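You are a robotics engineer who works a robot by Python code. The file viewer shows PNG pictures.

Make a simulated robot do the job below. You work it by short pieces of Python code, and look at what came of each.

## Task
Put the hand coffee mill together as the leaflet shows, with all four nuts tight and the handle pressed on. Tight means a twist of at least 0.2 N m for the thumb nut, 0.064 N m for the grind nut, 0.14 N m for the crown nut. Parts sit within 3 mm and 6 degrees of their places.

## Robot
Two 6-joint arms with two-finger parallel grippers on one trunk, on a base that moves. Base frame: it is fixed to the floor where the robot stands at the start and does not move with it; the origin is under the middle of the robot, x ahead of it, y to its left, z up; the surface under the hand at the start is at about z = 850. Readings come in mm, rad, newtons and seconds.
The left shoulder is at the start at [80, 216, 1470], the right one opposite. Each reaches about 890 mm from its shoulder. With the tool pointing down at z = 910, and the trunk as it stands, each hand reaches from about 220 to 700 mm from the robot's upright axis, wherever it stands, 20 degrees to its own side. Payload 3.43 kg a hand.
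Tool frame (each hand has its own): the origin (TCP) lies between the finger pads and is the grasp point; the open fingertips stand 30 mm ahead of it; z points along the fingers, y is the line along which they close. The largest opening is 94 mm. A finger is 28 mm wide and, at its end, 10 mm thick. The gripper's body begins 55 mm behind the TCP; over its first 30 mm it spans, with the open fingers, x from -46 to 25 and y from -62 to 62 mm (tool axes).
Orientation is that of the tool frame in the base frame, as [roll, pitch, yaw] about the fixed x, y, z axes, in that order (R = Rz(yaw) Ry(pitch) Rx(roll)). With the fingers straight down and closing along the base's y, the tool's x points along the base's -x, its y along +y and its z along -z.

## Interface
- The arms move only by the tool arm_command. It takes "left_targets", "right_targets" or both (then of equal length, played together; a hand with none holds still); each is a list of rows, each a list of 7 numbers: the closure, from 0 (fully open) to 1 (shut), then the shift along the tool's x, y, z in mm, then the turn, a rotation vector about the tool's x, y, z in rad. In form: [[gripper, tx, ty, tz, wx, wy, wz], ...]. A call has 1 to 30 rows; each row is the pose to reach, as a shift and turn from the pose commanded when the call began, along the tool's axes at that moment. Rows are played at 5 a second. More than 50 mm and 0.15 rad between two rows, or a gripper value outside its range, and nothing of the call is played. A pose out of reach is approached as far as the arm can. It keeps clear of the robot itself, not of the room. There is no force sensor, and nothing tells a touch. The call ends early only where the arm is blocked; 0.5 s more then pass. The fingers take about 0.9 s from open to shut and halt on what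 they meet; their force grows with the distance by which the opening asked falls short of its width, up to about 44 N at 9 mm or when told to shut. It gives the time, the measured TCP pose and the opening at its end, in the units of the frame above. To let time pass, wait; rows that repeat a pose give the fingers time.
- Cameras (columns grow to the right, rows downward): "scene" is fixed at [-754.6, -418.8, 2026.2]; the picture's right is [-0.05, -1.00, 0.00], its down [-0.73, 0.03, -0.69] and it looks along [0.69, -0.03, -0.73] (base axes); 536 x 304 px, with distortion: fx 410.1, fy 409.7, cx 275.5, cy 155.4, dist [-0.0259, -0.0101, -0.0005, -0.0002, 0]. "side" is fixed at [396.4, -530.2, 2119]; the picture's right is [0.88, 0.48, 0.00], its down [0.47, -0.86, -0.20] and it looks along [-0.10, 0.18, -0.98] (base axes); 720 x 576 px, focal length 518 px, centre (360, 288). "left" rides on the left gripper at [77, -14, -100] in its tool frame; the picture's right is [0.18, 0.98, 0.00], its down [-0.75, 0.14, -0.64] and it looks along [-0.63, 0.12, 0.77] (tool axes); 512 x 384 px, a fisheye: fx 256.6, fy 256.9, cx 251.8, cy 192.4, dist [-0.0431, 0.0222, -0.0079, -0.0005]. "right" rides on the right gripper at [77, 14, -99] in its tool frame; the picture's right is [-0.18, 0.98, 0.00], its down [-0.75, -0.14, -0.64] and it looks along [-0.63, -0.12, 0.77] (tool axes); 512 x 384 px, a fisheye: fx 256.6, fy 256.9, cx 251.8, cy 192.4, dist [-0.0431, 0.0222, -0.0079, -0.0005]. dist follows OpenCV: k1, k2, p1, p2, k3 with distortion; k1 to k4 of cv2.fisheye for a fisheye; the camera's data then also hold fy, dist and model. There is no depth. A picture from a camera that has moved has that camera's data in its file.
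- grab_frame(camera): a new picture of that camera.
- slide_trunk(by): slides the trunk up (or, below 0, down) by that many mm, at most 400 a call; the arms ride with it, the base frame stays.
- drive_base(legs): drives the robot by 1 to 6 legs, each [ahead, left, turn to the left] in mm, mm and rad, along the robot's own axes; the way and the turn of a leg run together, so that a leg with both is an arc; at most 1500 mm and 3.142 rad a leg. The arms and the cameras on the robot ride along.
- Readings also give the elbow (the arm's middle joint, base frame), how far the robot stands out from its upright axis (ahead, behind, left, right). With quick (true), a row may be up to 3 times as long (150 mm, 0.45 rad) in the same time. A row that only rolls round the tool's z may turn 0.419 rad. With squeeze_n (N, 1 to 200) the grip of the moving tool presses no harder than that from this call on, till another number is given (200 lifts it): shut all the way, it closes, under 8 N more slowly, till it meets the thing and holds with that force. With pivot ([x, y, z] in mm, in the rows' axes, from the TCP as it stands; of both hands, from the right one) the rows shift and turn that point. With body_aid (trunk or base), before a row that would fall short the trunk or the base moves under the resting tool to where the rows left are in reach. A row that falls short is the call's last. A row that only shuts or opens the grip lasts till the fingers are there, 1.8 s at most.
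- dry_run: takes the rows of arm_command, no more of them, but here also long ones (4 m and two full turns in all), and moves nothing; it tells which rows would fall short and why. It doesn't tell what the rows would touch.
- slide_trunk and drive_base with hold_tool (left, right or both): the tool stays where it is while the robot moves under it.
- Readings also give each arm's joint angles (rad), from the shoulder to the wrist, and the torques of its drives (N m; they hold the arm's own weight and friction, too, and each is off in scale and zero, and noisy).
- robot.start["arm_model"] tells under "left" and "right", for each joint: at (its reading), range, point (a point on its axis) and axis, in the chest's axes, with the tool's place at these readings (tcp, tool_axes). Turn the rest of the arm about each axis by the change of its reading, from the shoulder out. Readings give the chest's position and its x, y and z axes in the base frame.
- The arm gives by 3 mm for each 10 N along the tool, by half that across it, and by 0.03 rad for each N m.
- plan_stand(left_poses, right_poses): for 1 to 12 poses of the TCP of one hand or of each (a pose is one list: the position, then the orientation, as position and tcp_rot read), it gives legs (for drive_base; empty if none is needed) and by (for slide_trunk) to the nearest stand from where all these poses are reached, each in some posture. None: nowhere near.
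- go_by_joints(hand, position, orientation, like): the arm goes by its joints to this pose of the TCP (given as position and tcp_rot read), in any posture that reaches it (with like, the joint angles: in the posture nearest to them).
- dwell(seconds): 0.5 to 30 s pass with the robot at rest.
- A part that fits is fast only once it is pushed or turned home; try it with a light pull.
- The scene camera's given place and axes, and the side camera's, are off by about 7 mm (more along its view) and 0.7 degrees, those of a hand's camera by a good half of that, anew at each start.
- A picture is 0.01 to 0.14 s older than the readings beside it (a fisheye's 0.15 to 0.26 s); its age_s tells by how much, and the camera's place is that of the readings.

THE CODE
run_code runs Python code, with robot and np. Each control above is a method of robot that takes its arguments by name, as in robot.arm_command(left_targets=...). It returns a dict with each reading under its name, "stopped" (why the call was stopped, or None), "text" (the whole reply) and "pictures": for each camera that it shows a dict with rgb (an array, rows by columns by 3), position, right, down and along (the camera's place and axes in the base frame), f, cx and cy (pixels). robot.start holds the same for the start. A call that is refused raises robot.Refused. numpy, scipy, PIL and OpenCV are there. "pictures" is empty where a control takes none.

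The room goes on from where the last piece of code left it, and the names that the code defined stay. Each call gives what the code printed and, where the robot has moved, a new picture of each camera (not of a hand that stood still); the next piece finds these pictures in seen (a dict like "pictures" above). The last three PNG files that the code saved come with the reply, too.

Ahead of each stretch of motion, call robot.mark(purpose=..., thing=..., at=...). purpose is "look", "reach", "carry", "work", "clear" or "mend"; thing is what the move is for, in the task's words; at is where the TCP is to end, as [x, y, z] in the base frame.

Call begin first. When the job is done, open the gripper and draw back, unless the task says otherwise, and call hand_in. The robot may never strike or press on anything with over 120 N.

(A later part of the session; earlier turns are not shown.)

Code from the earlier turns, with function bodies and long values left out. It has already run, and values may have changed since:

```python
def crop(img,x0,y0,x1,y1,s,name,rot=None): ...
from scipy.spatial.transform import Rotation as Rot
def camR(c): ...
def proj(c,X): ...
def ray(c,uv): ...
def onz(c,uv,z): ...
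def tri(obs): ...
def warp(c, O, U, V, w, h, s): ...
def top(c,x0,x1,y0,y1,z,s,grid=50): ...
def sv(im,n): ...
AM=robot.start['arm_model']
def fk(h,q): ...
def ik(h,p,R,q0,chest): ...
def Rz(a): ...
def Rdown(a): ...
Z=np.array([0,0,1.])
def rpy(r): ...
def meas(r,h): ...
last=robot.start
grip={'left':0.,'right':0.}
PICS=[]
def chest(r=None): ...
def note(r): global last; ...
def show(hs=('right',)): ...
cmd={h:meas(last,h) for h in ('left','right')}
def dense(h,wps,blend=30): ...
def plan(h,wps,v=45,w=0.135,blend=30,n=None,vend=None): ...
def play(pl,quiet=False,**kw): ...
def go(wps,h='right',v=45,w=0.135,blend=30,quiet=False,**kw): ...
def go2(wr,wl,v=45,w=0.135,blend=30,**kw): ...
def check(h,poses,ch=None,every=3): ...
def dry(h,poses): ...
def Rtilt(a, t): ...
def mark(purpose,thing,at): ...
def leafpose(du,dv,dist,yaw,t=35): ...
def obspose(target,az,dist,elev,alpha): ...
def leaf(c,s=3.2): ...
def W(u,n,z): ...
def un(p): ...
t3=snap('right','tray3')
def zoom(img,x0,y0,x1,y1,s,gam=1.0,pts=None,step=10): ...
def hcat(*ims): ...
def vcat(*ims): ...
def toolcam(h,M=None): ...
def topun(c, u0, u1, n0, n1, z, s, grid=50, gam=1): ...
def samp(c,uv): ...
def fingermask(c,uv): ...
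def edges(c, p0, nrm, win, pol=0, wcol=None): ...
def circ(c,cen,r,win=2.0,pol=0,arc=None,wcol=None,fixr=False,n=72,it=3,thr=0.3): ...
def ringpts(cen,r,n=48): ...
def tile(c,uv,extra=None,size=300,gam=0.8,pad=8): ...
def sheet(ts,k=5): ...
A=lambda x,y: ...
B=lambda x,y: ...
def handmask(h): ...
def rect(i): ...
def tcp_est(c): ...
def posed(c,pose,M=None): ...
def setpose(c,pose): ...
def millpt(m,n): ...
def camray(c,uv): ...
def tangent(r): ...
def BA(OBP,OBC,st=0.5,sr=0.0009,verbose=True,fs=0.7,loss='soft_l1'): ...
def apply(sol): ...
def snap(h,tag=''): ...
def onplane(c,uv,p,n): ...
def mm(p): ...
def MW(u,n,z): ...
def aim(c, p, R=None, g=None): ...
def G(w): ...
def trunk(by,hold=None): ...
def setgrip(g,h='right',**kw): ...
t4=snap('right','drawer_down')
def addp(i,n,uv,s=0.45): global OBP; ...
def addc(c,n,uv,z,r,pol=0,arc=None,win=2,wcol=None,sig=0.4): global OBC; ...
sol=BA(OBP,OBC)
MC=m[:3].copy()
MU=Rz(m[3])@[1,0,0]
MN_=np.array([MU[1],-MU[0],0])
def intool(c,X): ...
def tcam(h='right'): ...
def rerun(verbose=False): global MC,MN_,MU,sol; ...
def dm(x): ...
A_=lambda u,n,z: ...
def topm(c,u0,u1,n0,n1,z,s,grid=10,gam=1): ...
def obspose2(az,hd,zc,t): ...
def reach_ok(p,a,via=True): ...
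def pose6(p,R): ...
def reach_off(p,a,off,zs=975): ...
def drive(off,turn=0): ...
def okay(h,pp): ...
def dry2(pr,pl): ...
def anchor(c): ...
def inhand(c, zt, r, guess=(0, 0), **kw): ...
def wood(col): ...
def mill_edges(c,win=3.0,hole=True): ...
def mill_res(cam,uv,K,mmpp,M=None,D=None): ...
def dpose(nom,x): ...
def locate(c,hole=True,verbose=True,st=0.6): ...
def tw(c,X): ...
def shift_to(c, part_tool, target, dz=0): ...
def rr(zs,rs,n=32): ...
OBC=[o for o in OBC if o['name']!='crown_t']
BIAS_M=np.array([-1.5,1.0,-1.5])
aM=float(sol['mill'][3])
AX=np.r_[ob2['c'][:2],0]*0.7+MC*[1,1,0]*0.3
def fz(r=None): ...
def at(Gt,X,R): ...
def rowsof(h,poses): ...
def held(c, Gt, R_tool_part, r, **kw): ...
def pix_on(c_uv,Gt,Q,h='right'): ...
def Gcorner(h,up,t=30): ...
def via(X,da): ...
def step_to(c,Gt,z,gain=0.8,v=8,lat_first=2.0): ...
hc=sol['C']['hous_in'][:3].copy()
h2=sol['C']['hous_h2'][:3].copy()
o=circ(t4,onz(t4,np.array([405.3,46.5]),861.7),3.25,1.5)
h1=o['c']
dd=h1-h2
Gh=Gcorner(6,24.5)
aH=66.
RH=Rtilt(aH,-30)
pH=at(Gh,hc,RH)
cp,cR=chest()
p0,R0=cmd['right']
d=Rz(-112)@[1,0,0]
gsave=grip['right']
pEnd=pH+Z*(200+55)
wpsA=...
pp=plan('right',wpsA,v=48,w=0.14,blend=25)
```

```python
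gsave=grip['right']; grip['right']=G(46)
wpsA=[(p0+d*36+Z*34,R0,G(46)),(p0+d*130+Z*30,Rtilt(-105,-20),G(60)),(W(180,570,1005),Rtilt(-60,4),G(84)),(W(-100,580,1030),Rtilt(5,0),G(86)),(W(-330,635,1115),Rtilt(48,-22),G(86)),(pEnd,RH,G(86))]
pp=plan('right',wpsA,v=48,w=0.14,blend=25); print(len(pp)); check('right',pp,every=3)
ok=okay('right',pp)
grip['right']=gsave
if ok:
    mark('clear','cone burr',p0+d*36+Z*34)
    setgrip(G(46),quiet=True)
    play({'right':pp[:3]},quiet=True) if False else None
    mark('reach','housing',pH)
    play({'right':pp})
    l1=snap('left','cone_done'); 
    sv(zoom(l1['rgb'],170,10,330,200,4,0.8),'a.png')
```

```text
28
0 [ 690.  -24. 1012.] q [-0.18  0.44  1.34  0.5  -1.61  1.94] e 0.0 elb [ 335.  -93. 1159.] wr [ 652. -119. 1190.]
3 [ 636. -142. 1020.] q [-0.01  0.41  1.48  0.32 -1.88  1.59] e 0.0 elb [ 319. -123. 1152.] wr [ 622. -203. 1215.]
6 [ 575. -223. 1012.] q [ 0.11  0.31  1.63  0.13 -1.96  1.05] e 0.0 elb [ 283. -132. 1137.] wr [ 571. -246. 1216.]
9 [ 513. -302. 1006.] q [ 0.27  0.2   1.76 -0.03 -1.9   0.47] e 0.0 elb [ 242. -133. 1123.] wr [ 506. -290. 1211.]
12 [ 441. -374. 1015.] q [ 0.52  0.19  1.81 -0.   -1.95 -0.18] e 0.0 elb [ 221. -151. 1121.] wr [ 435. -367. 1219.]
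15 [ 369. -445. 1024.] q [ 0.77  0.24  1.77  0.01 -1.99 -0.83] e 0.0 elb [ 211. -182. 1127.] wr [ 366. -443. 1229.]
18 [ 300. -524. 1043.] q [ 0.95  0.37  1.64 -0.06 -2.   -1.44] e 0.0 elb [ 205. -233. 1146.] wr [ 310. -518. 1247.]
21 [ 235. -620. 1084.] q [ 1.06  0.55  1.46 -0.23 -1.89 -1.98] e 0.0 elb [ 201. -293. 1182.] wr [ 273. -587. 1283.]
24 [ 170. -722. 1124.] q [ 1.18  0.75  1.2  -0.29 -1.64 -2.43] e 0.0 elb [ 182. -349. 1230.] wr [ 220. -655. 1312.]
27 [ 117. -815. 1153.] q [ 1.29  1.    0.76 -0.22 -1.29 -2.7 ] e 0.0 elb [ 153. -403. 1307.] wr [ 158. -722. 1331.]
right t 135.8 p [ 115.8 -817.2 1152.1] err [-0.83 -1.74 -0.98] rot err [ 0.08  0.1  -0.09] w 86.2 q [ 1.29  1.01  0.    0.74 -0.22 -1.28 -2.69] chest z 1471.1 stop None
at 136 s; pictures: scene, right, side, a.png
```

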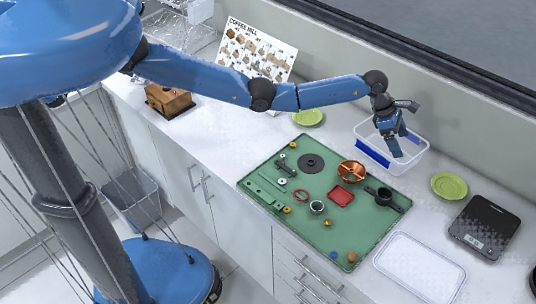

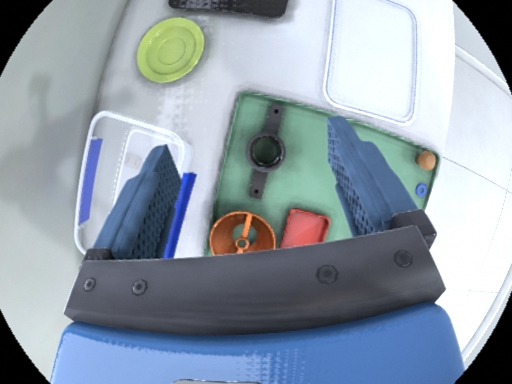

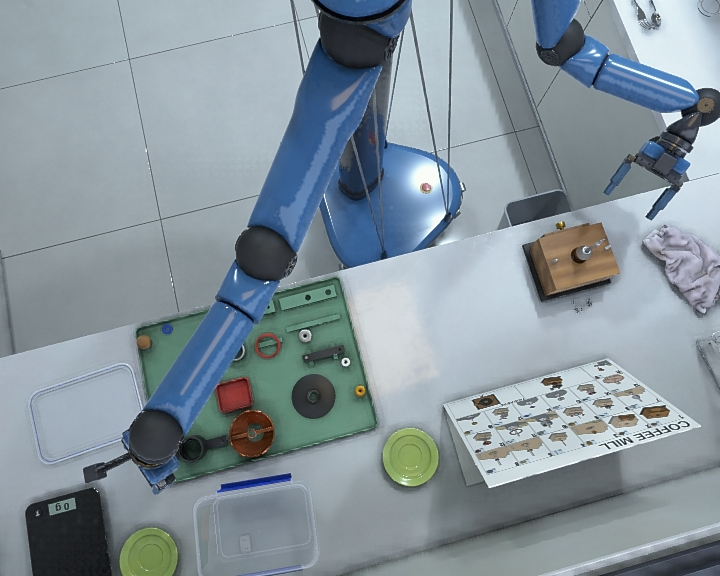

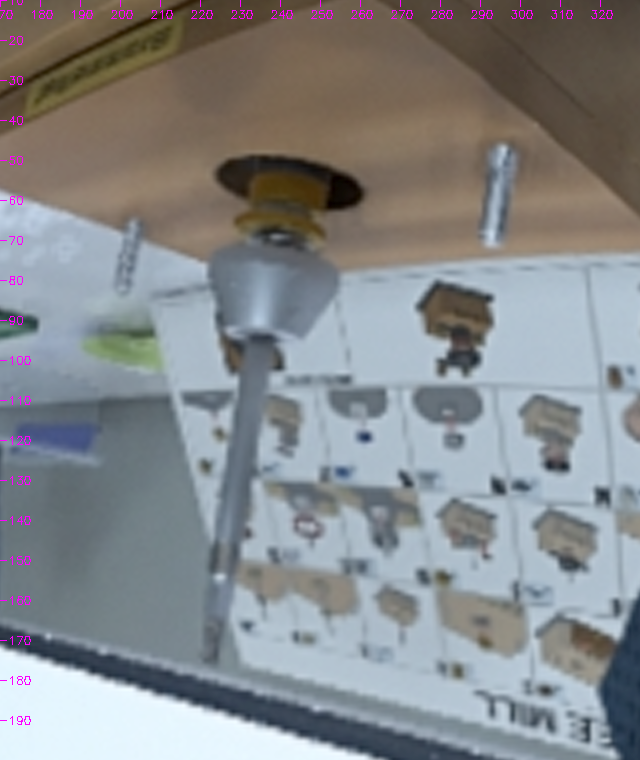

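```python
h0=snap('right','hous_high')
mark('reach','housing',pH+Z*55)
trunk(-200,hold='left')
h1_=snap('right','hous_hover')
print(un(h1_['pose'][0]))
sv(hcat(topun(h1_,-570,-380,600,760,862,3,grid=20,gam=0.7),topun(t4,-570,-380,600,760,862,3,grid=20,gam=0.7)),'a.png')
```

```text
right t 139.4 p [ 118.2 -817.4  951.9] err [ 1.57 -1.94 -1.18] rot err [ 0.08  0.1  -0.09] w 86.2 q [ 1.29  1.01  0.    0.75 -0.22 -1.28 -2.69] chest z 1269.8 stop None
left t 139.4 p [ 722.   134.5 1053.3] err [-0.61 -0.15  0.38] rot err [-0.04  0.02  0.23] w 93.9 q [ 0.2   0.53  0.    1.78  1.15 -1.95 -0.92] chest z 1269.8 stop None
[-467.65  681.03  951.78]
at 139 s; pictures: scene, right, side, a.png
```

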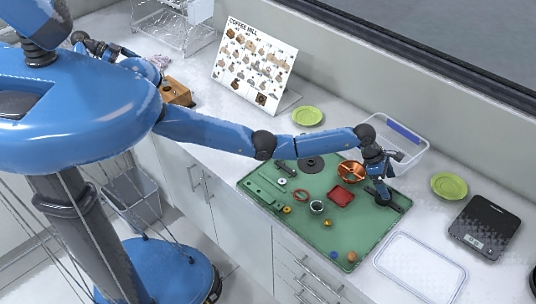

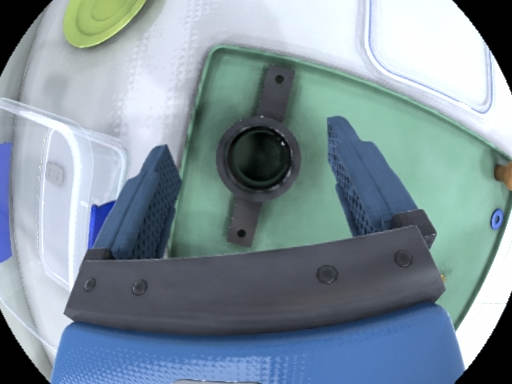

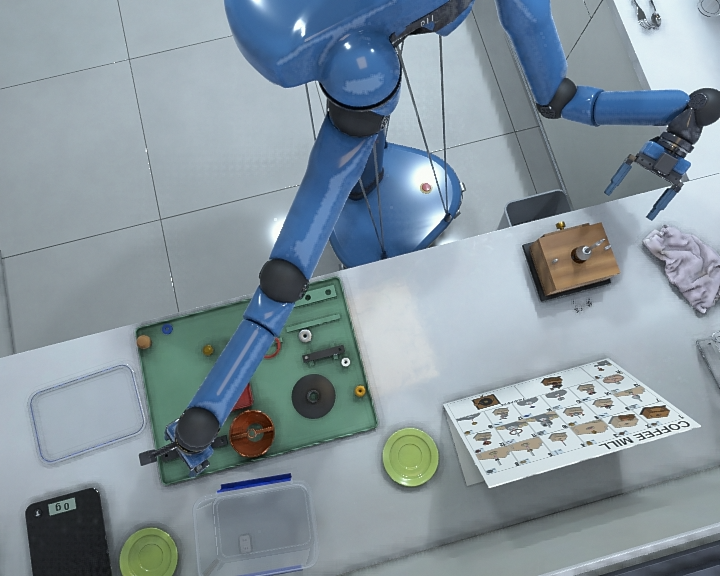

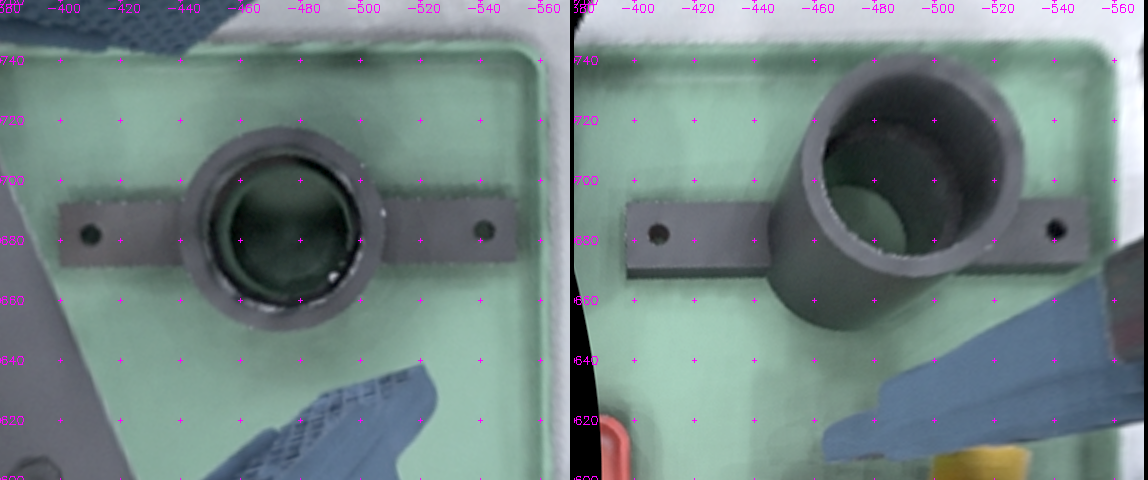

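```python
ts=[addc(h1_,'hous_h2',np.array([279.,79]),861,3.3,win=1.5),addc(h1_,'hous_h1',np.array([241.3,233.7]),861,3.3,win=1.5),addc(t4,'hous_h1',np.array([405.3,46.5]),861.7,3.3,win=1.5),
    addc(h1_,'hous_out',hc,889.5,29.5,win=2,arc=[(75,195),(255,375)])]
ts.append(addc(h1_,'hous_in',hc,889.5,24.3,win=1.2))
sv(hcat(*ts),'a.png'); sv(zoom(h1_['rgb'],200,50,320,260,5,0.6),'b.png')
print([(o['id'],o['name']) for o in OBC if 'hous' in o['name']])
```

```text
97 hous_h2 [-541.6   683.33  861.  ] 3.55 0.14 72
97 hous_h1 [-409.73  681.86  861.  ] 3.56 0.1 72
15 hous_h1 [-408.14  682.19  861.7 ] 3.55 0.11 72
97 hous_out [-475.6   682.48  889.6 ] 29.6 0.17 47
97 hous_in [-474.78  682.67  889.6 ] 23.78 0.3 54
[(14, 'hous_h2'), (15, 'hous_h2'), (14, 'hous_in'), (15, 'hous_in'), (97, 'hous_h2'), (97, 'hous_h1'), (15, 'hous_h1'), (97, 'hous_out'), (97, 'hous_in')]
at 139 s; pictures: a.png, b.png
```

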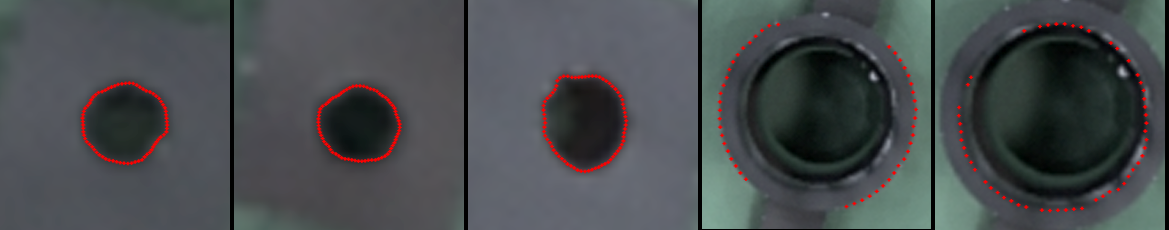

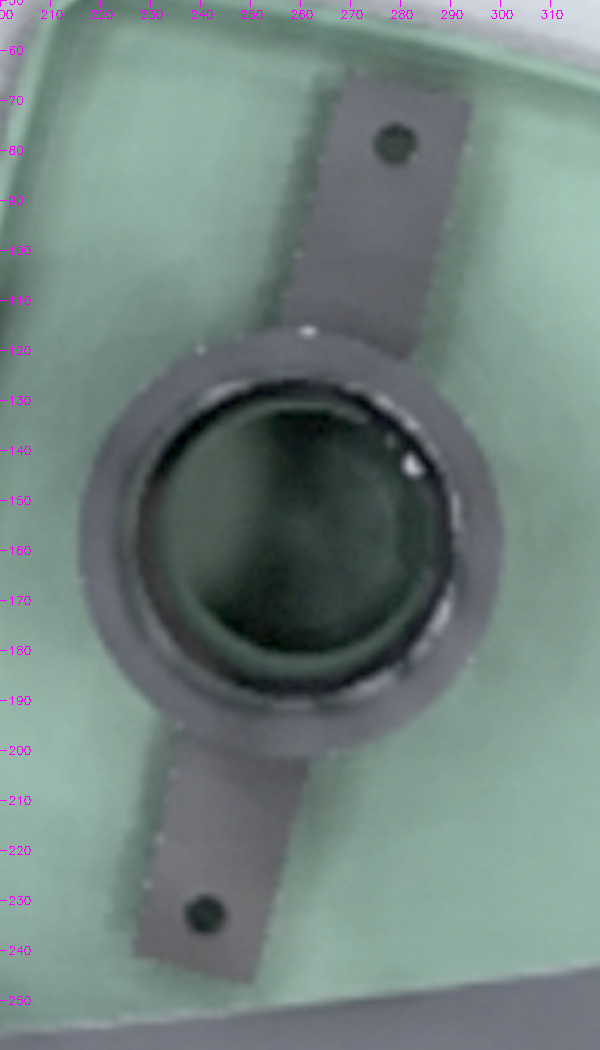

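```python
OBC=[o for o in OBC if not(o['id']==97 and o['name']=='hous_in')]
hcen=W(-475.65,682.55,889.5)
tgt=at(Gh,hcen,RH)
mark('reach','housing',tgt)
a_=aim(h1_,tgt+Z*0.5,None,G(76))
go([(a_[0]+Z*28,None,G(77)),(a_[0],None,G(76))],v=22,blend=8)
h2_=snap('right','hous_down')
o=circ(h2_,hcen,29.6,2,arc=[(75,195),(255,375)]); print(un(o['c']),o['r'],intool(h2_,o['c']),Gh,un(h2_['pose'][0]))
sv(zoom(h2_['rgb'],170,0,350,260,4,0.6,[o['uv']]),'a.png')
```

```text
right t 140.8 p [ 116.1 -813.6  898.3] err [ 0.72  0.28 -1.48] rot err [-0.31  0.05 -0.09] w 76.2 q [ 1.29  0.99  0.    0.62 -0.24 -1.13 -2.66] chest z 1269.8 stop None
[-474.06  682.11  889.5 ] 29.887546894816566 [ 3.67 -0.53 11.87] [ 3.45  0.   11.78] [-465.86  677.98  897.9 ]
at 141 s; pictures: scene, right, side, a.png
```

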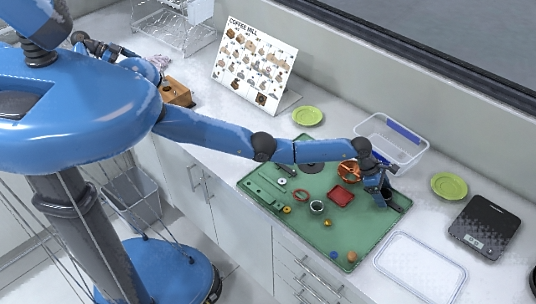

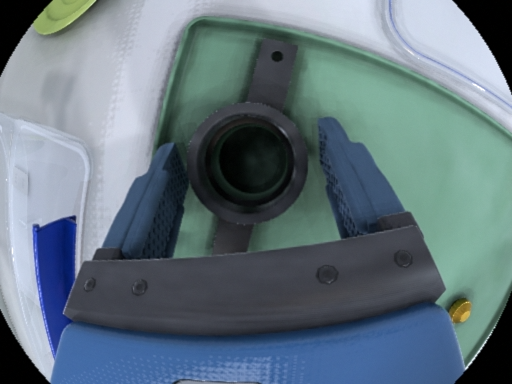

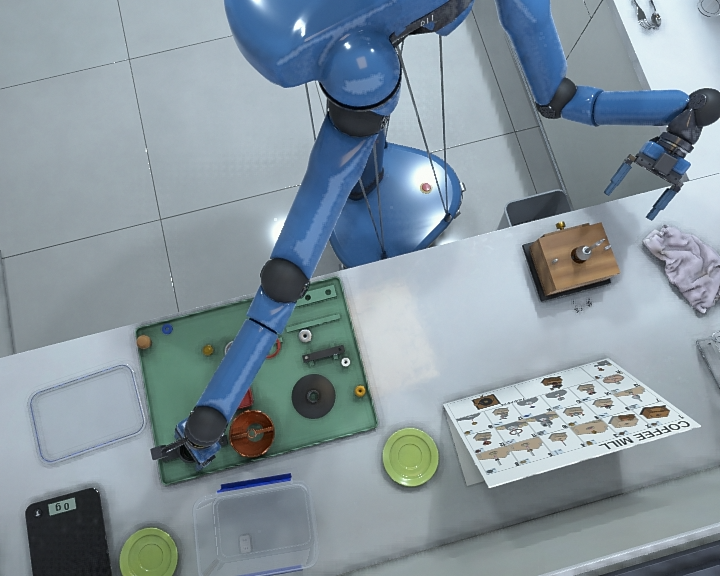

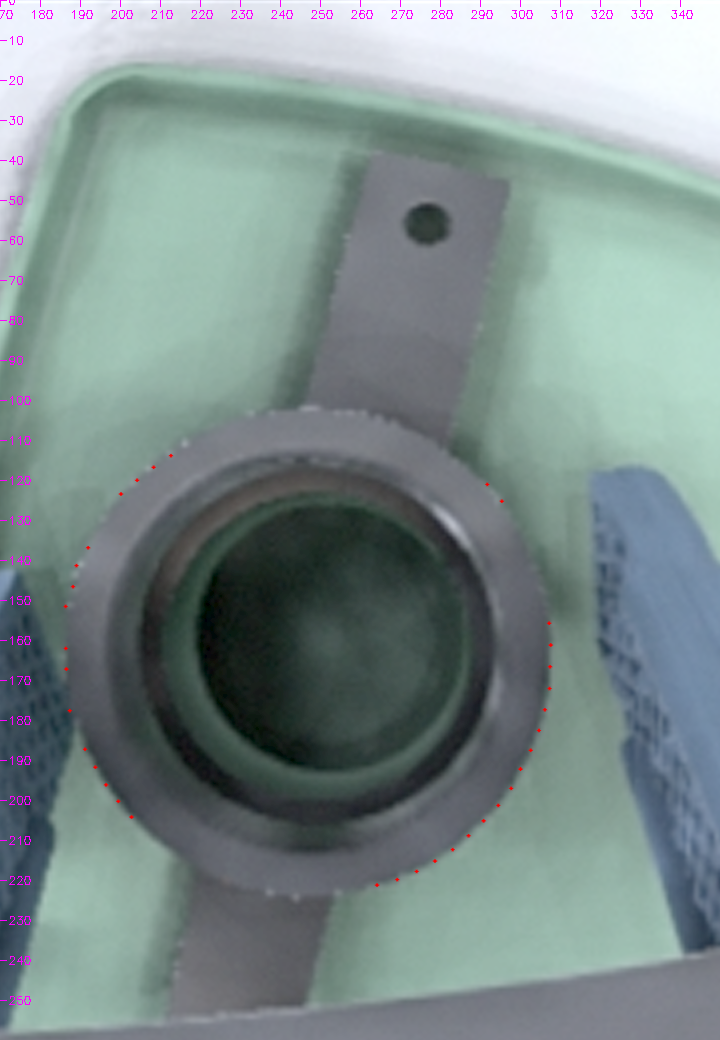

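```python
setgrip(1.0,squeeze_n=45)
h3_=snap('right','hous_grip')
Tg=fz()
if last['right_width']>52:
    mark('carry','housing',cmd['right'][0]+Z*200)
    trunk(200,hold='left')
    h4_=snap('right','hous_up')
    print(fz(),Tg)
    sv(hcat(zoom(h3_['rgb'],170,20,350,260,3,0.6),zoom(h4_['rgb'],170,20,350,260,3,0.6)),'a.png')
```

```text
right t 143.0 p [ 116.4 -814.9  898.3] err [ 1.02 -1.02 -1.48] rot err [-0.22  0.13  0.02] w 59.8 q [ 1.29  0.99  0.    0.62 -0.23 -1.13 -2.66] chest z 1270.2 stop None
right t 146.6 p [ 114.7 -814.7 1096.8] err [-0.68 -0.82 -2.98] rot err [-0.11  0.08 -0.09] w 59.8 q [ 1.29  0.99  0.    0.62 -0.23 -1.13 -2.66] chest z 1470.4 stop None
left t 146.6 p [ 722.7  135.4 1051.9] err [ 0.09  0.75 -1.02] rot err [-0.03  0.08  0.13] w 93.9 q [ 0.2   0.34  0.    1.41  1.02 -1.69 -1.43] chest z 1470.4 stop None
[ 0.32 27.2  -0.09  9.27 -0.54  1.03  0.04] [ 0.55 27.06  0.    8.67 -0.5   0.98 -0.02]
at 147 s; pictures: scene, right, side, a.png
```

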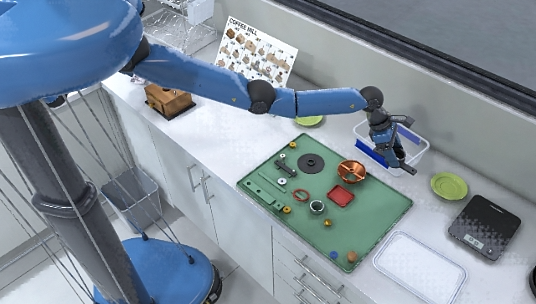

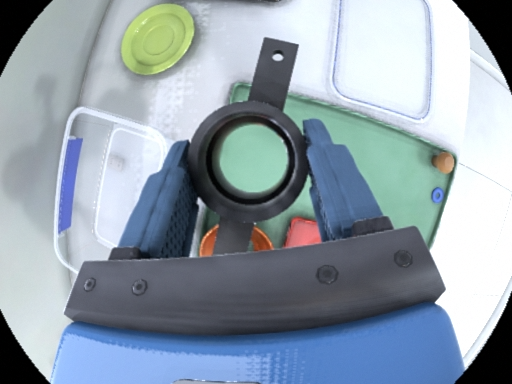

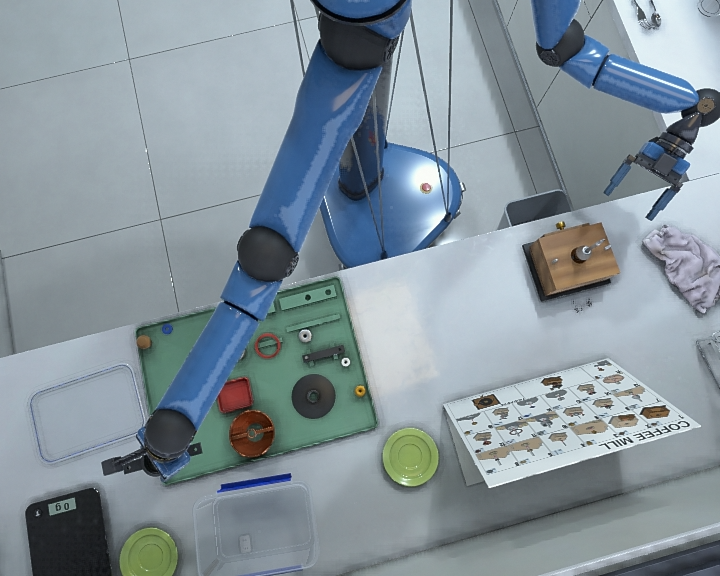

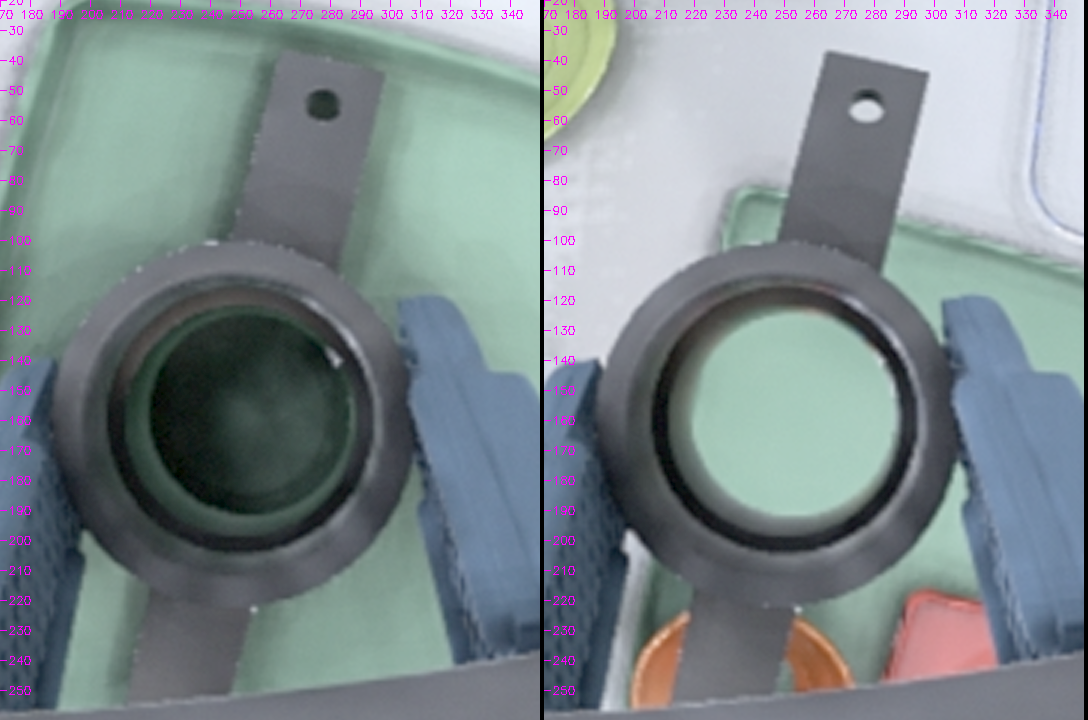

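```python
QH=h3_['pose'][1].T.copy()   # world-upright frame in tool axes
c=dict(h4_); setpose(c,h3_['pose'])
oa=circ(c,W(-474,682.3,853),20,2,pol=0); print('bore bottom',un(oa['c']),oa['r'],oa['rms'])
ob=circ(c,W(-474,682.3,889.5),30,1.5,arc=[(195,215),(240,300),(20,30),(60,110)]); print('outer',un(ob['c']),ob['r'],ob['rms'],ob['n'])
oc=circ(h3_,onz(h3_,np.array([277.7,55]),860.5),3.5,1.5); print('hole',un(oc['c']),oc['r'],oc['rms'])
for cc in (oa['c'],ob['c']):
    dd=cc-oc['c']; print('yaw',np.degrees(np.arctan2(dd[1],dd[0])),np.linalg.norm(dd[:2]))
# ear edges
e_=Rz(43.15)@[1,0,0]; f_=Rz(43.15)@[0,1,0]; c0=oa['c']*[1,1,0]+Z*860.5
res={}
for nm,ss in (('far',np.arange(-74,-38,2.)),('near',np.arange(40,54,1.5))):
    for sg in (1,-1):
        P=c0+ss[:,None]*e_+sg*11*f_; D=np.tile(sg*f_,(len(ss),1))
        tt,st,ok=edges(c,P,D,2.0,0,None); print(nm,sg,np.round(np.median(tt[ok]),2),np.round(np.polyfit(ss[ok],tt[ok],1),4)); res[nm,sg]=proj(c,P+D*tt[:,None])
sv(zoom(h4_['rgb'],170,20,350,260,4,0.6,[oa['uv'],ob['uv'],oc['uv'],np.vstack(list(res.values()))]),'a.png')
print(un(c['position']))
```

```text
bore bottom [-475.97  681.72  853.  ] 21.521842057282694 0.1826565842297881
outer [-475.85  681.9   889.5 ] 29.88031838423424 0.05616264039071151 22
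hole [-542.36  682.61  860.5 ] 3.6117586910652335 0.11811022244342083
yaw 43.37463803674294 66.39090941017288
yaw 43.21173083254617 66.50923293725513
far 1 -0.41 [ 0.   -0.29]
far -1 0.32 [-0.    0.11]
near 1 -0.32 [-0.01 -0.1 ]
near -1 0.19 [-0.01  0.76]
[-487.05  671.06 1011.76]
at 147 s; pictures: a.png
```

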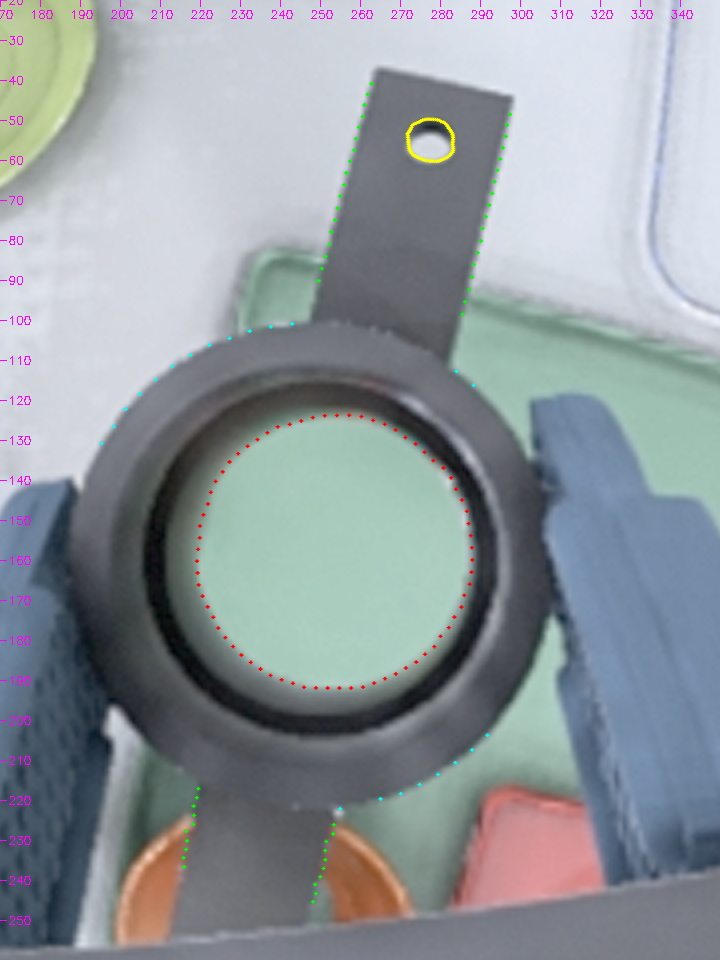

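```python
HB=intool(h3_,W(-475.88,681.95,853)); R3=h3_['pose'][1]
HE=R3.T@(-(Rz(43.22)@[1,0,0])); HZ=R3.T@Z
RM=Rz(aM-43.22+180)@R3
print(HB,HE,HZ, RM@HE, MU)
pOver=at(HB,AX+Z*1083,RM)-BIAS_M
wps=[(W(-330,630,1075),Rtilt(48,-22)),(W(-100,575,1028),Rtilt(5,0)),(W(180,565,1015),Rtilt(-60,4)),(MW(-175,70,1085),Rtilt(-103,-22)),(pOver+MW(-75,32,0)-MW(0,0,0),RM),(pOver,RM)]
pp=plan('right',wps,v=46,w=0.135,blend=22); print(len(pp)); check('right',pp,every=4)
for p,R,g in pp[-9:]: print(mm(p+R@HB).round(), mm(p+R@(HB+77*HE)).round())
ok=okay('right',pp[:30]) if len(pp)<=30 else okay('right',pp)
print(ok)
```

```text
[-14.24   0.01  44.01] [0.8  0.39 0.46] [ 0.5   0.   -0.86] [0.73 0.68 0.  ] [0.73 0.68 0.  ]
30
0 [ 129. -789. 1095.] q [ 1.27  0.89  0.81 -0.25 -1.27 -2.6 ] e 0.0 elb [ 161. -383. 1270.] wr [ 173. -702. 1275.]
4 [ 212. -645. 1065.] q [ 1.1   0.56  1.37 -0.26 -1.76 -2.11] e 0.0 elb [ 194. -299. 1184.] wr [ 257. -603. 1260.]
8 [ 295. -521. 1035.] q [ 0.96  0.35  1.64 -0.07 -1.98 -1.45] e 0.0 elb [ 203. -229. 1143.] wr [ 306. -515. 1240.]
12 [ 385. -422. 1023.] q [ 0.71  0.21  1.82  0.01 -2.   -0.66] e 0.0 elb [ 211. -170. 1123.] wr [ 381. -419. 1228.]
16 [ 478. -331. 1017.] q [ 0.38  0.18  1.83 -0.02 -1.96  0.18] e 0.0 elb [ 229. -139. 1120.] wr [ 471. -321. 1222.]
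19 [ 536. -268. 1030.] q [ 0.21  0.26  1.76  0.04 -2.01  0.75] e 2.3 elb [ 262. -136. 1129.] wr [ 532. -274. 1233.]
20 [ 552. -249. 1040.] q [ 0.18  0.28  1.74  0.11 -2.01  0.92] e 11.0 elb [ 271. -137. 1132.] wr [ 543. -267. 1238.]
21 [ 568. -230. 1051.] q [ 0.16  0.31  1.72  0.19 -2.01  1.09] e 16.9 elb [ 280. -137. 1136.] wr [ 555. -261. 1243.]
22 [ 583. -211. 1061.] q [ 0.13  0.33  1.7   0.27 -2.01  1.27] e 19.6 elb [ 290. -138. 1140.] wr [ 567. -255. 1249.]
23 [ 599. -192. 1072.] q [ 0.11  0.36  1.68  0.35 -2.01  1.44] e 19.2 elb [ 301. -139. 1145.] wr [ 579. -250. 1256.]
24 [ 614. -172. 1083.] q [ 0.09  0.4   1.66  0.43 -2.01  1.62] e 15.7 elb [ 311. -139. 1150.] wr [ 591. -243. 1265.]
25 [ 633. -139. 1100.] q [ 0.04  0.43  1.66  0.49 -2.01  1.8 ] e 8.4 elb [ 323. -133. 1155.] wr [ 604. -221. 1281.]
28 [ 688.  -26. 1130.] q [-0.18  0.51  1.61  0.52 -1.89  2.13] e 0.0 elb [ 357.  -96. 1172.] wr [ 646. -120. 1307.]
29 [ 696.   -8. 1130.] q [-0.22  0.53  1.58  0.51 -1.86  2.16] e 0.0 elb [ 362.  -88. 1176.] wr [ 654. -102. 1307.]
[-256.   87. 1005.] [-193.   51.  981.]
[-231.   81. 1015.] [-163.   51.  996.]
[-205.   75. 1026.] [-133.   52. 1011.]
[-178.   69. 1037.] [-104.   53. 1026.]
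[-139.   56. 1054.] [ -63.   47. 1048.]
[ -98.   42. 1073.] [ -21.   39. 1071.]
[ -56.   26. 1084.] [  21.   26. 1084.]
[ -18.   10. 1084.] [  59.   10. 1084.]
[   0.    2. 1084.] [  77.    2. 1084.]
right hand would fall short: row 21, 22, 23, 24, 25, 26, 27, 28, 29, 30 (row 21: joint 5 at its end (1 is at the shoulder); short by 28.0 mm and 0.14 rad; another posture of the arm reaches the last pose; with body_aid the robot looks for a place from which the rows are in reach)
False
at 147 s; pictures: scene, side
```

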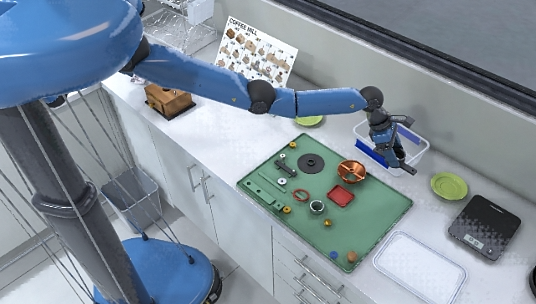

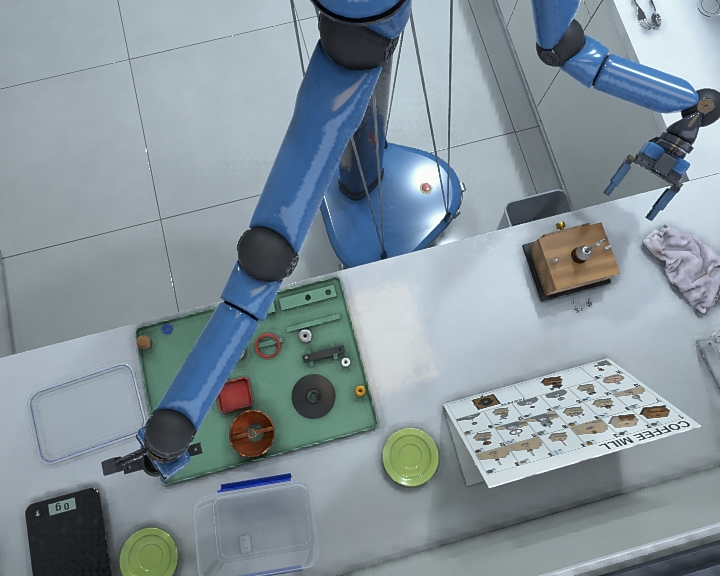

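```python
wps=[(W(-330,630,1075),Rtilt(45,-20)),(W(-100,585,1025),Rtilt(-5,2)),(W(180,580,1015),Rtilt(-75,2)),(MW(-175,80,1075),Rtilt(-113,-20)),(pOver+MW(-70,36,0)-MW(0,0,0),RM),(pOver,RM)]
pp=plan('right',wps,v=47,w=0.14,blend=22); print(len(pp)); check('right',pp,every=4)
for p,R,g in pp[-9:]: print(mm(p+R@HB).round(), mm(p+R@(HB+77*HE)).round())
if okay('right',pp):
    mark('carry','housing',at(HB,AX+Z*935,RM))
    play({'right':pp})
    c1=locate(snap('right','hous_over'),hole=False); l1=snap('left','hous_over')
    print(mm(tw(c1,HB)),mm(tw(c1,HB+66.2*HE)),mm(tw(c1,HB-66.2*HE)))
```

```text
30
0 [ 129. -789. 1095.] q [ 1.26  0.89  0.8  -0.25 -1.27 -2.59] e 0.0 elb [ 161. -384. 1272.] wr [ 173. -704. 1276.]
4 [ 212. -648. 1065.] q [ 1.11  0.59  1.32 -0.24 -1.77 -2.04] e 0.0 elb [ 194. -307. 1190.] wr [ 254. -612. 1262.]
8 [ 292. -540. 1036.] q [ 0.98  0.39  1.58 -0.06 -1.96 -1.37] e 0.0 elb [ 203. -242. 1149.] wr [ 301. -533. 1241.]
12 [ 378. -445. 1022.] q [ 0.75  0.24  1.76  0.02 -1.98 -0.59] e 0.0 elb [ 213. -183. 1127.] wr [ 372. -442. 1227.]
16 [ 468. -359. 1018.] q [ 0.45  0.22  1.78 -0.01 -1.97  0.25] e 0.0 elb [ 235. -154. 1124.] wr [ 464. -353. 1223.]
20 [ 551. -271. 1031.] q [ 0.21  0.31  1.7   0.08 -2.01  1.04] e 1.6 elb [ 277. -145. 1136.] wr [ 547. -284. 1234.]
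21 [ 569. -248. 1042.] q [ 0.18  0.33  1.68  0.15 -2.01  1.22] e 6.4 elb [ 285. -144. 1139.] wr [ 559. -274. 1241.]
22 [ 587. -225. 1052.] q [ 0.15  0.35  1.67  0.23 -2.01  1.41] e 7.7 elb [ 295. -143. 1143.] wr [ 571. -264. 1248.]
23 [ 605. -202. 1063.] q [ 0.12  0.38  1.66  0.31 -2.01  1.59] e 5.6 elb [ 305. -141. 1147.] wr [ 584. -253. 1257.]
24 [ 622. -178. 1074.] q [ 0.08  0.41  1.65  0.38 -2.01  1.78] e 0.6 elb [ 316. -139. 1152.] wr [ 596. -241. 1267.]
28 [ 689.  -27. 1130.] q [-0.18  0.51  1.61  0.52 -1.89  2.13] e 0.0 elb [ 358.  -96. 1173.] wr [ 647. -121. 1307.]
29 [ 696.   -8. 1130.] q [-0.22  0.53  1.58  0.51 -1.86  2.16] e 0.0 elb [ 362.  -88. 1176.] wr [ 654. -102. 1307.]
[-270.  101.  996.] [-202.   76.  970.]
[-239.   94. 1006.] [-167.   76.  985.]
[-208.   87. 1017.] [-134.   77. 1000.]
[-177.   79. 1028.] [-101.   77. 1015.]
[-137.   65. 1048.] [ -60.   64. 1040.]
[ -96.   49. 1070.] [ -19.   48. 1067.]
[ -55.   31. 1084.] [  22.   31. 1084.]
[ -18.   11. 1084.] [  59.   11. 1084.]
[   0.    2. 1084.] [  77.    2. 1084.]
right hand would fall short: row 22, 23, 24, 25 (row 22: joint 5 at its end (1 is at the shoulder); short by 29.0 mm and 0.122 rad; another posture of the arm reaches the last pose; with body_aid the robot looks for a place from which the rows are in reach)
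at 147 s; pictures: scene, side
```

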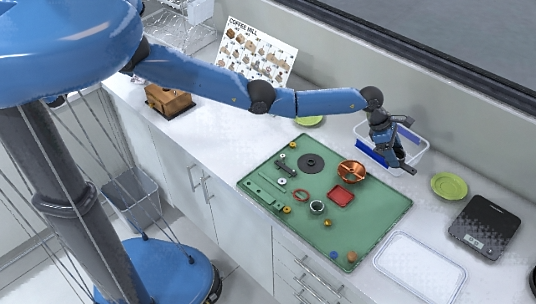

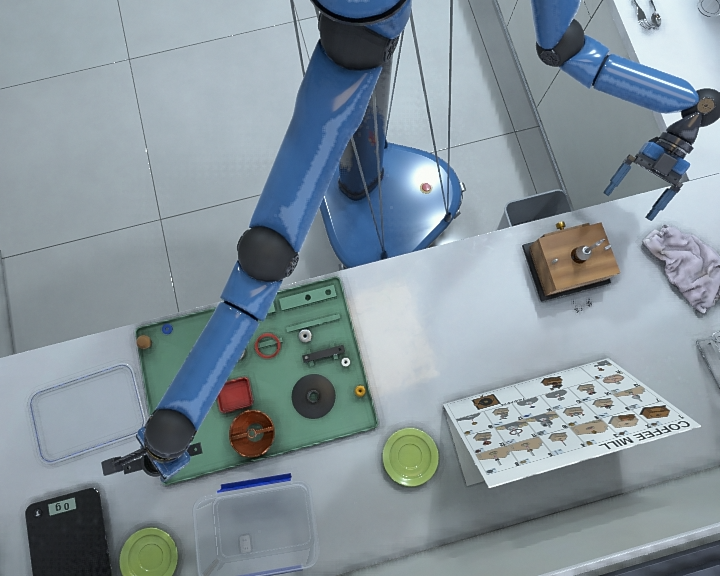

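```python
def relax(h,pp,lim=1.95,ch=None):
    ch=ch or chest(); q=np.array(last[h+'_joint angles']); sh=ch[0]+ch[1]@np.array(AM[h]['point'][1]); need=[]; axs=[]
    for p,R,g in pp:
        r_=(p-sh)*[1,1,0]; r_/=np.linalg.norm(r_); ax=np.cross(r_,Z); axs.append(ax)
        for ang in range(0,30,1):
            q2,e=ik(h,p,Rot.from_rotvec(ax*np.radians(ang)).as_matrix()@R,q,ch)
            if e<0.5 and abs(q2[5])<=lim: break
        need.append(ang); q=q2
    need=np.array(need,float); n=len(need)
    env=np.array([max(need[j]-1.2*abs(i-j) for j in range(n)) for i in range(n)]).clip(0)
    env=np.minimum(env,np.maximum(need,2.5*np.arange(n)[::-1]))
    return [(p,Rot.from_rotvec(ax*np.radians(a)).as_matrix()@R,g) for (p,R,g),ax,a in zip(pp,axs,env)],env
pp=plan('right',wps,v=47,w=0.135,blend=22)
pp2,env=relax('right',pp); print(len(pp2),env)
for p,R,g in pp2[-9:]: print(mm(p+R@HB).round(), mm(p+R@(HB+77*HE)).round())
if okay('right',pp2):
    mark('carry','housing',at(HB,AX+Z*935,RM))
    play({'right':pp2})
    c1=locate(snap('right','hous_over'),hole=False); l1=snap('left','hous_over')
    print(mm(tw(c1,HB)),mm(tw(c1,HB+66.2*HE)),mm(tw(c1,HB-66.2*HE)))
```

```text
30 [0.  0.  0.  0.  0.  0.  0.  0.  1.  2.  2.  2.  2.  2.  2.  2.  2.  2.2 3.4 4.6 5.8 7.  8.  7.  6.  4.8 3.6 2.4 1.2 0. ]
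[-270.  107.  996.] [-201.   84.  970.]
[-239.  100. 1006.] [-167.   84.  987.]
[-209.   93. 1016.] [-134.   83. 1002.]
[-178.   85. 1027.] [-102.   83. 1017.]
[-139.   70. 1046.] [ -62.   69. 1041.]
[ -98.   52. 1068.] [ -21.   52. 1068.]
[ -56.   33. 1084.] [  21.   33. 1087.]
[ -18.   12. 1085.] [  59.   12. 1086.]
[   0.    2. 1084.] [  77.    2. 1084.]
right t 153.8 p [ 695.2   -7.2 1128.5] err [-0.48  0.9  -1.21] rot err [-0.1   0.02  0.13] w 59.8 q [-0.22  0.52  0.    1.59  0.51 -1.86  2.15] chest z 1468.6 stop None
101 right dp [-0.08 -0.01 -0.4 ] dr [-0.01  0.01 -0.06] n [30 13 19 10  0] med [-0.02, -0.11, 0.13, 0.4, None] mad 0.13
[   0.42    1.84 1082.89] [  66.62    1.71 1082.81] [ -65.78    1.97 1082.97]
at 154 s; pictures: scene, right, side
```

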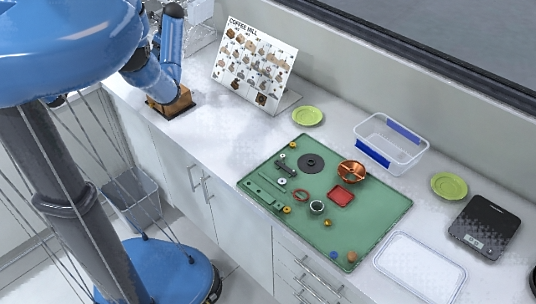

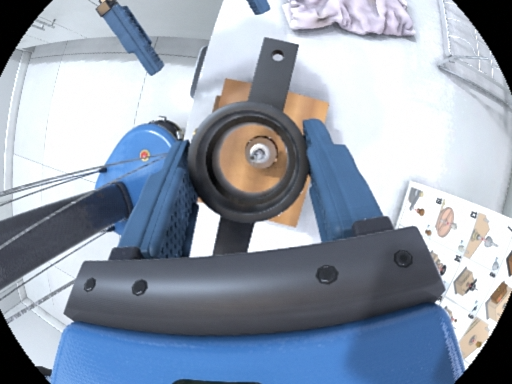

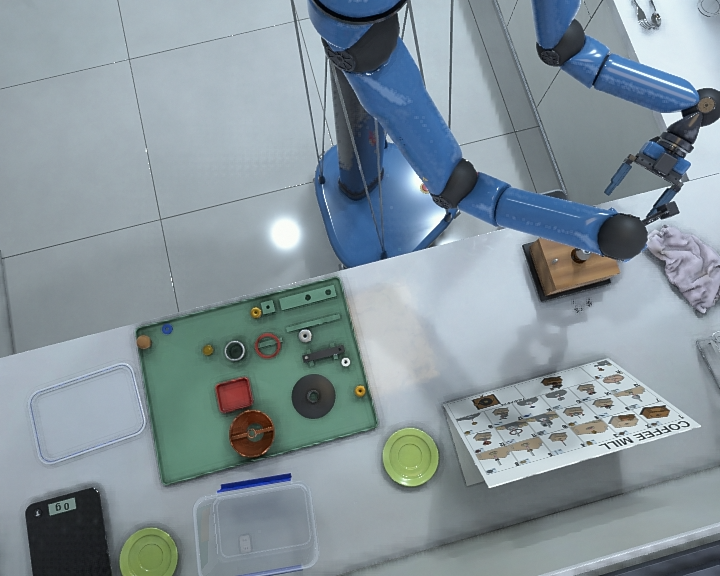

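```python
print([k for k in sol.keys()]); 
try: print({k:np.round(mm(v[:3]),2) for k,v in sol['P'].items() if 'stud' in k})
except Exception as e: print(e)
X=tw(c1,HB); base=c1['cmd'][0]-(X-MC)*[1,1,0]*0.9
go([(base-Z*20,),(base-Z*(X[2]-967),)],v=30,blend=8)
c2=locate(snap('right','hous_low'),hole=False); l2=locate(snap('left','hous_low'),hole=False); T0=fz()
print(mm(tw(c2,HB)),mm(tw(c2,HB+66.2*HE)),mm(tw(c2,HB-66.2*HE)))
def hpts(c): return [tw(c,HB+s*66.2*HE)+ringpts([0,0,0],3.5,12) for s in (1,-1)]
ears=np.vstack([tw(c2,HB)+MU*u+MN_*n+Z*z for u in (-77,-60,-45,45,60,77) for n in (-11,11) for z in (0,7.5)])
st=np.vstack([ringpts(MW(s*66.1,0,959),3,12) for s in (1,-1)])
sv(vcat(zoom(c2['rgb'],200,20,350,140,6,0.7,[proj(c2,st)]),zoom(l2['rgb'],170,30,340,130,6,0.7,[proj(l2,st),proj(l2,ears)])),'a.png')
```

```text
['M', 'po', 'mill', 'x', 'C', 'P']
{}
right t 155.3 p [ 693.1   -7.9 1010.2] err [-1.17 -0.75 -3.62] rot err [-0.1   0.02  0.13] w 59.8 q [-0.22  0.43  0.    1.36  0.48 -1.58  2.  ] chest z 1468.6 stop None
103 right dp [-0.48  1.13 -0.22] dr [0.02 0.04 0.  ] n [40  7 17 20  0] med [-0.06, -0.67, 0.3, 0.21, None] mad 0.27
104 left dp [ 0.24 -1.47 -0.12] dr [ 0.06  0.11 -0.01] n [47 22 28 47  0] med [0.02, -0.11, 0.31, 0.19, None] mad 0.20
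[ -0.51  -0.26 965.32] [ 65.69  -0.44 965.29] [-66.71  -0.09 965.35]
at 155 s; pictures: scene, right, side, a.png
```

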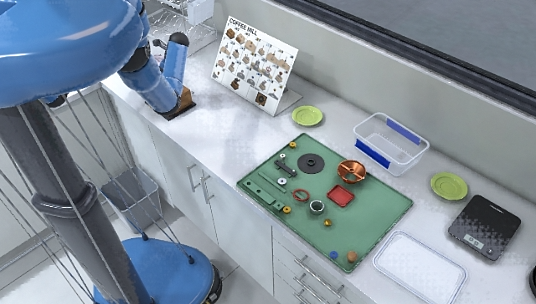

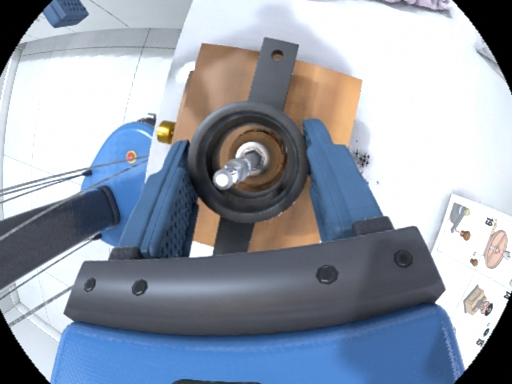

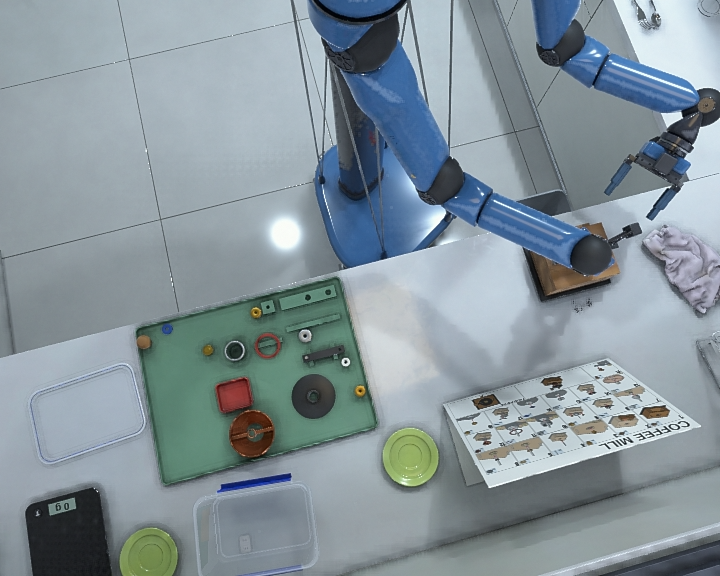

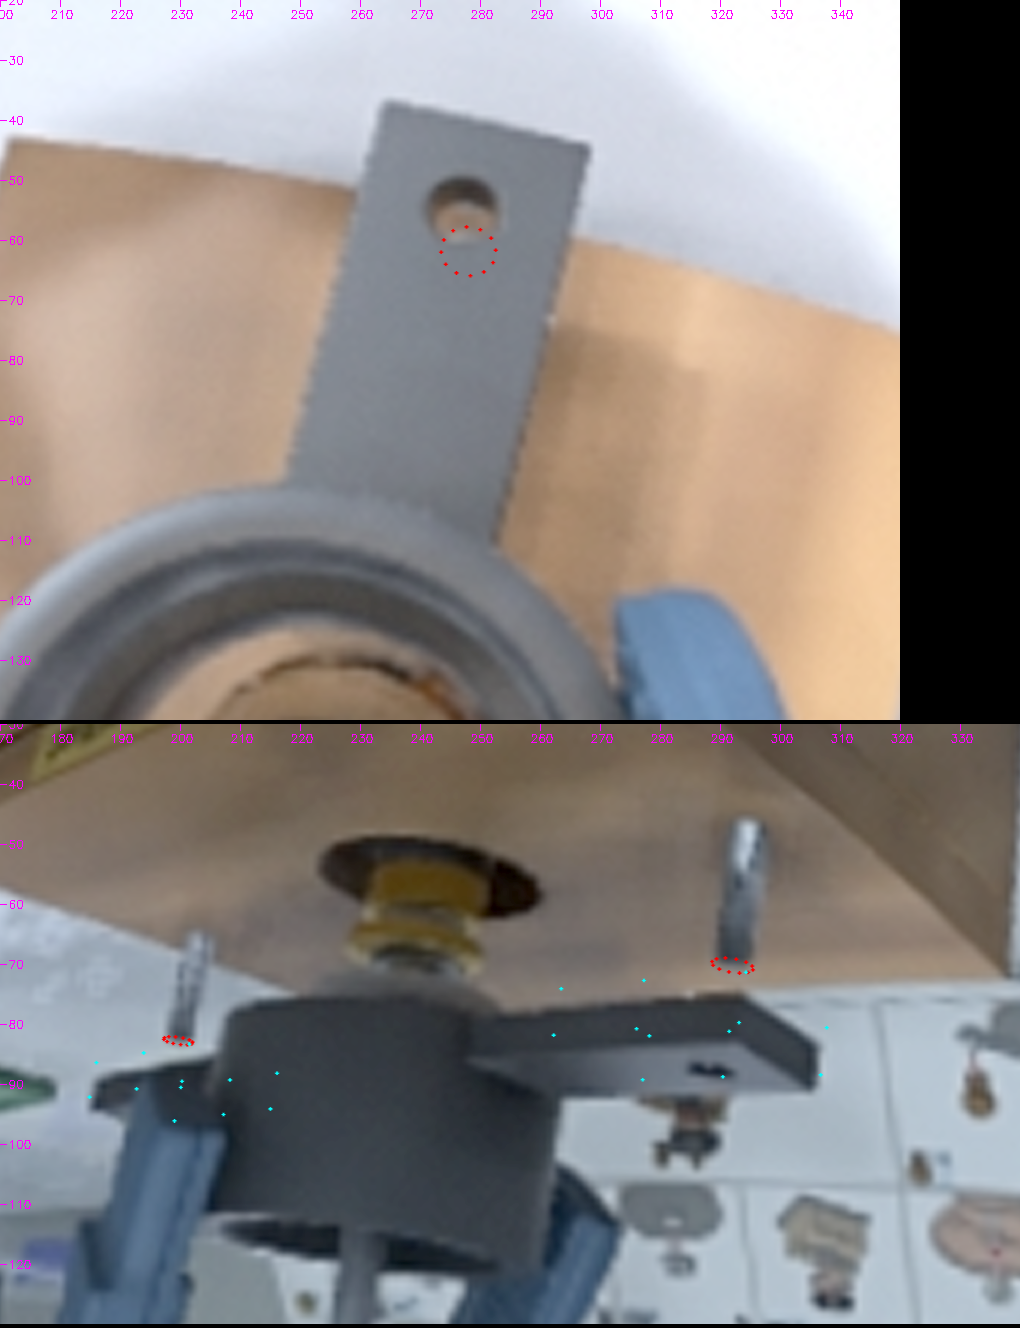

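```python
for nm,a,b in [('hole',(277.1,55.1),(288.4,87.4)),('corner +u+n',(298.5,44.5),(306.2,90.3)),('corner +u-n',(263.9,36.5),(293.3,81.5))]:
    X,e=tri([(c2,a),(l2,b)]); print(nm,mm(X),e)
# studs seen in earlier straight-down pictures
ts=[]
for i in (86,88,89,90,92,93,79,68):
    c=PICS[i]
    if 'pose_fix' in c: setpose(c,c['pose_fix'])
    else: locate(c,verbose=False)
    for s in (1,-1):
        P=ringpts(MW(s*66.1,0,959),3,10); uv=proj(c,P)
        ts.append(tile(c,uv,[proj(c,MW(s*66.1,0,959))],size=200,pad=9))
sv(sheet(ts,6),'a.png')
sv(hcat(zoom(l2['rgb'],178,58,218,104,12,0.6,[proj(l2,np.array([MW(-66.1,0,z) for z in range(935,975,4)]))]),zoom(l2['rgb'],270,40,316,98,10,0.6,[proj(l2,np.array([MW(66.1,0,z) for z in range(935,977,4)]))])),'b.png')
```

```text
hole [ 64.94  -0.36 975.42] [array([ 0.2, -0.1]), array([-0.2, -0.1])]
corner +u+n [ 76.04  10.58 974.54] [array([ 0.3, -0.3]), array([-0.3, -0.1])]
corner +u-n [ 76.43 -11.07 974.22] [array([ 0.4, -0.3]), array([-0.4, -0.1])]
at 155 s; pictures: a.png, b.png
```

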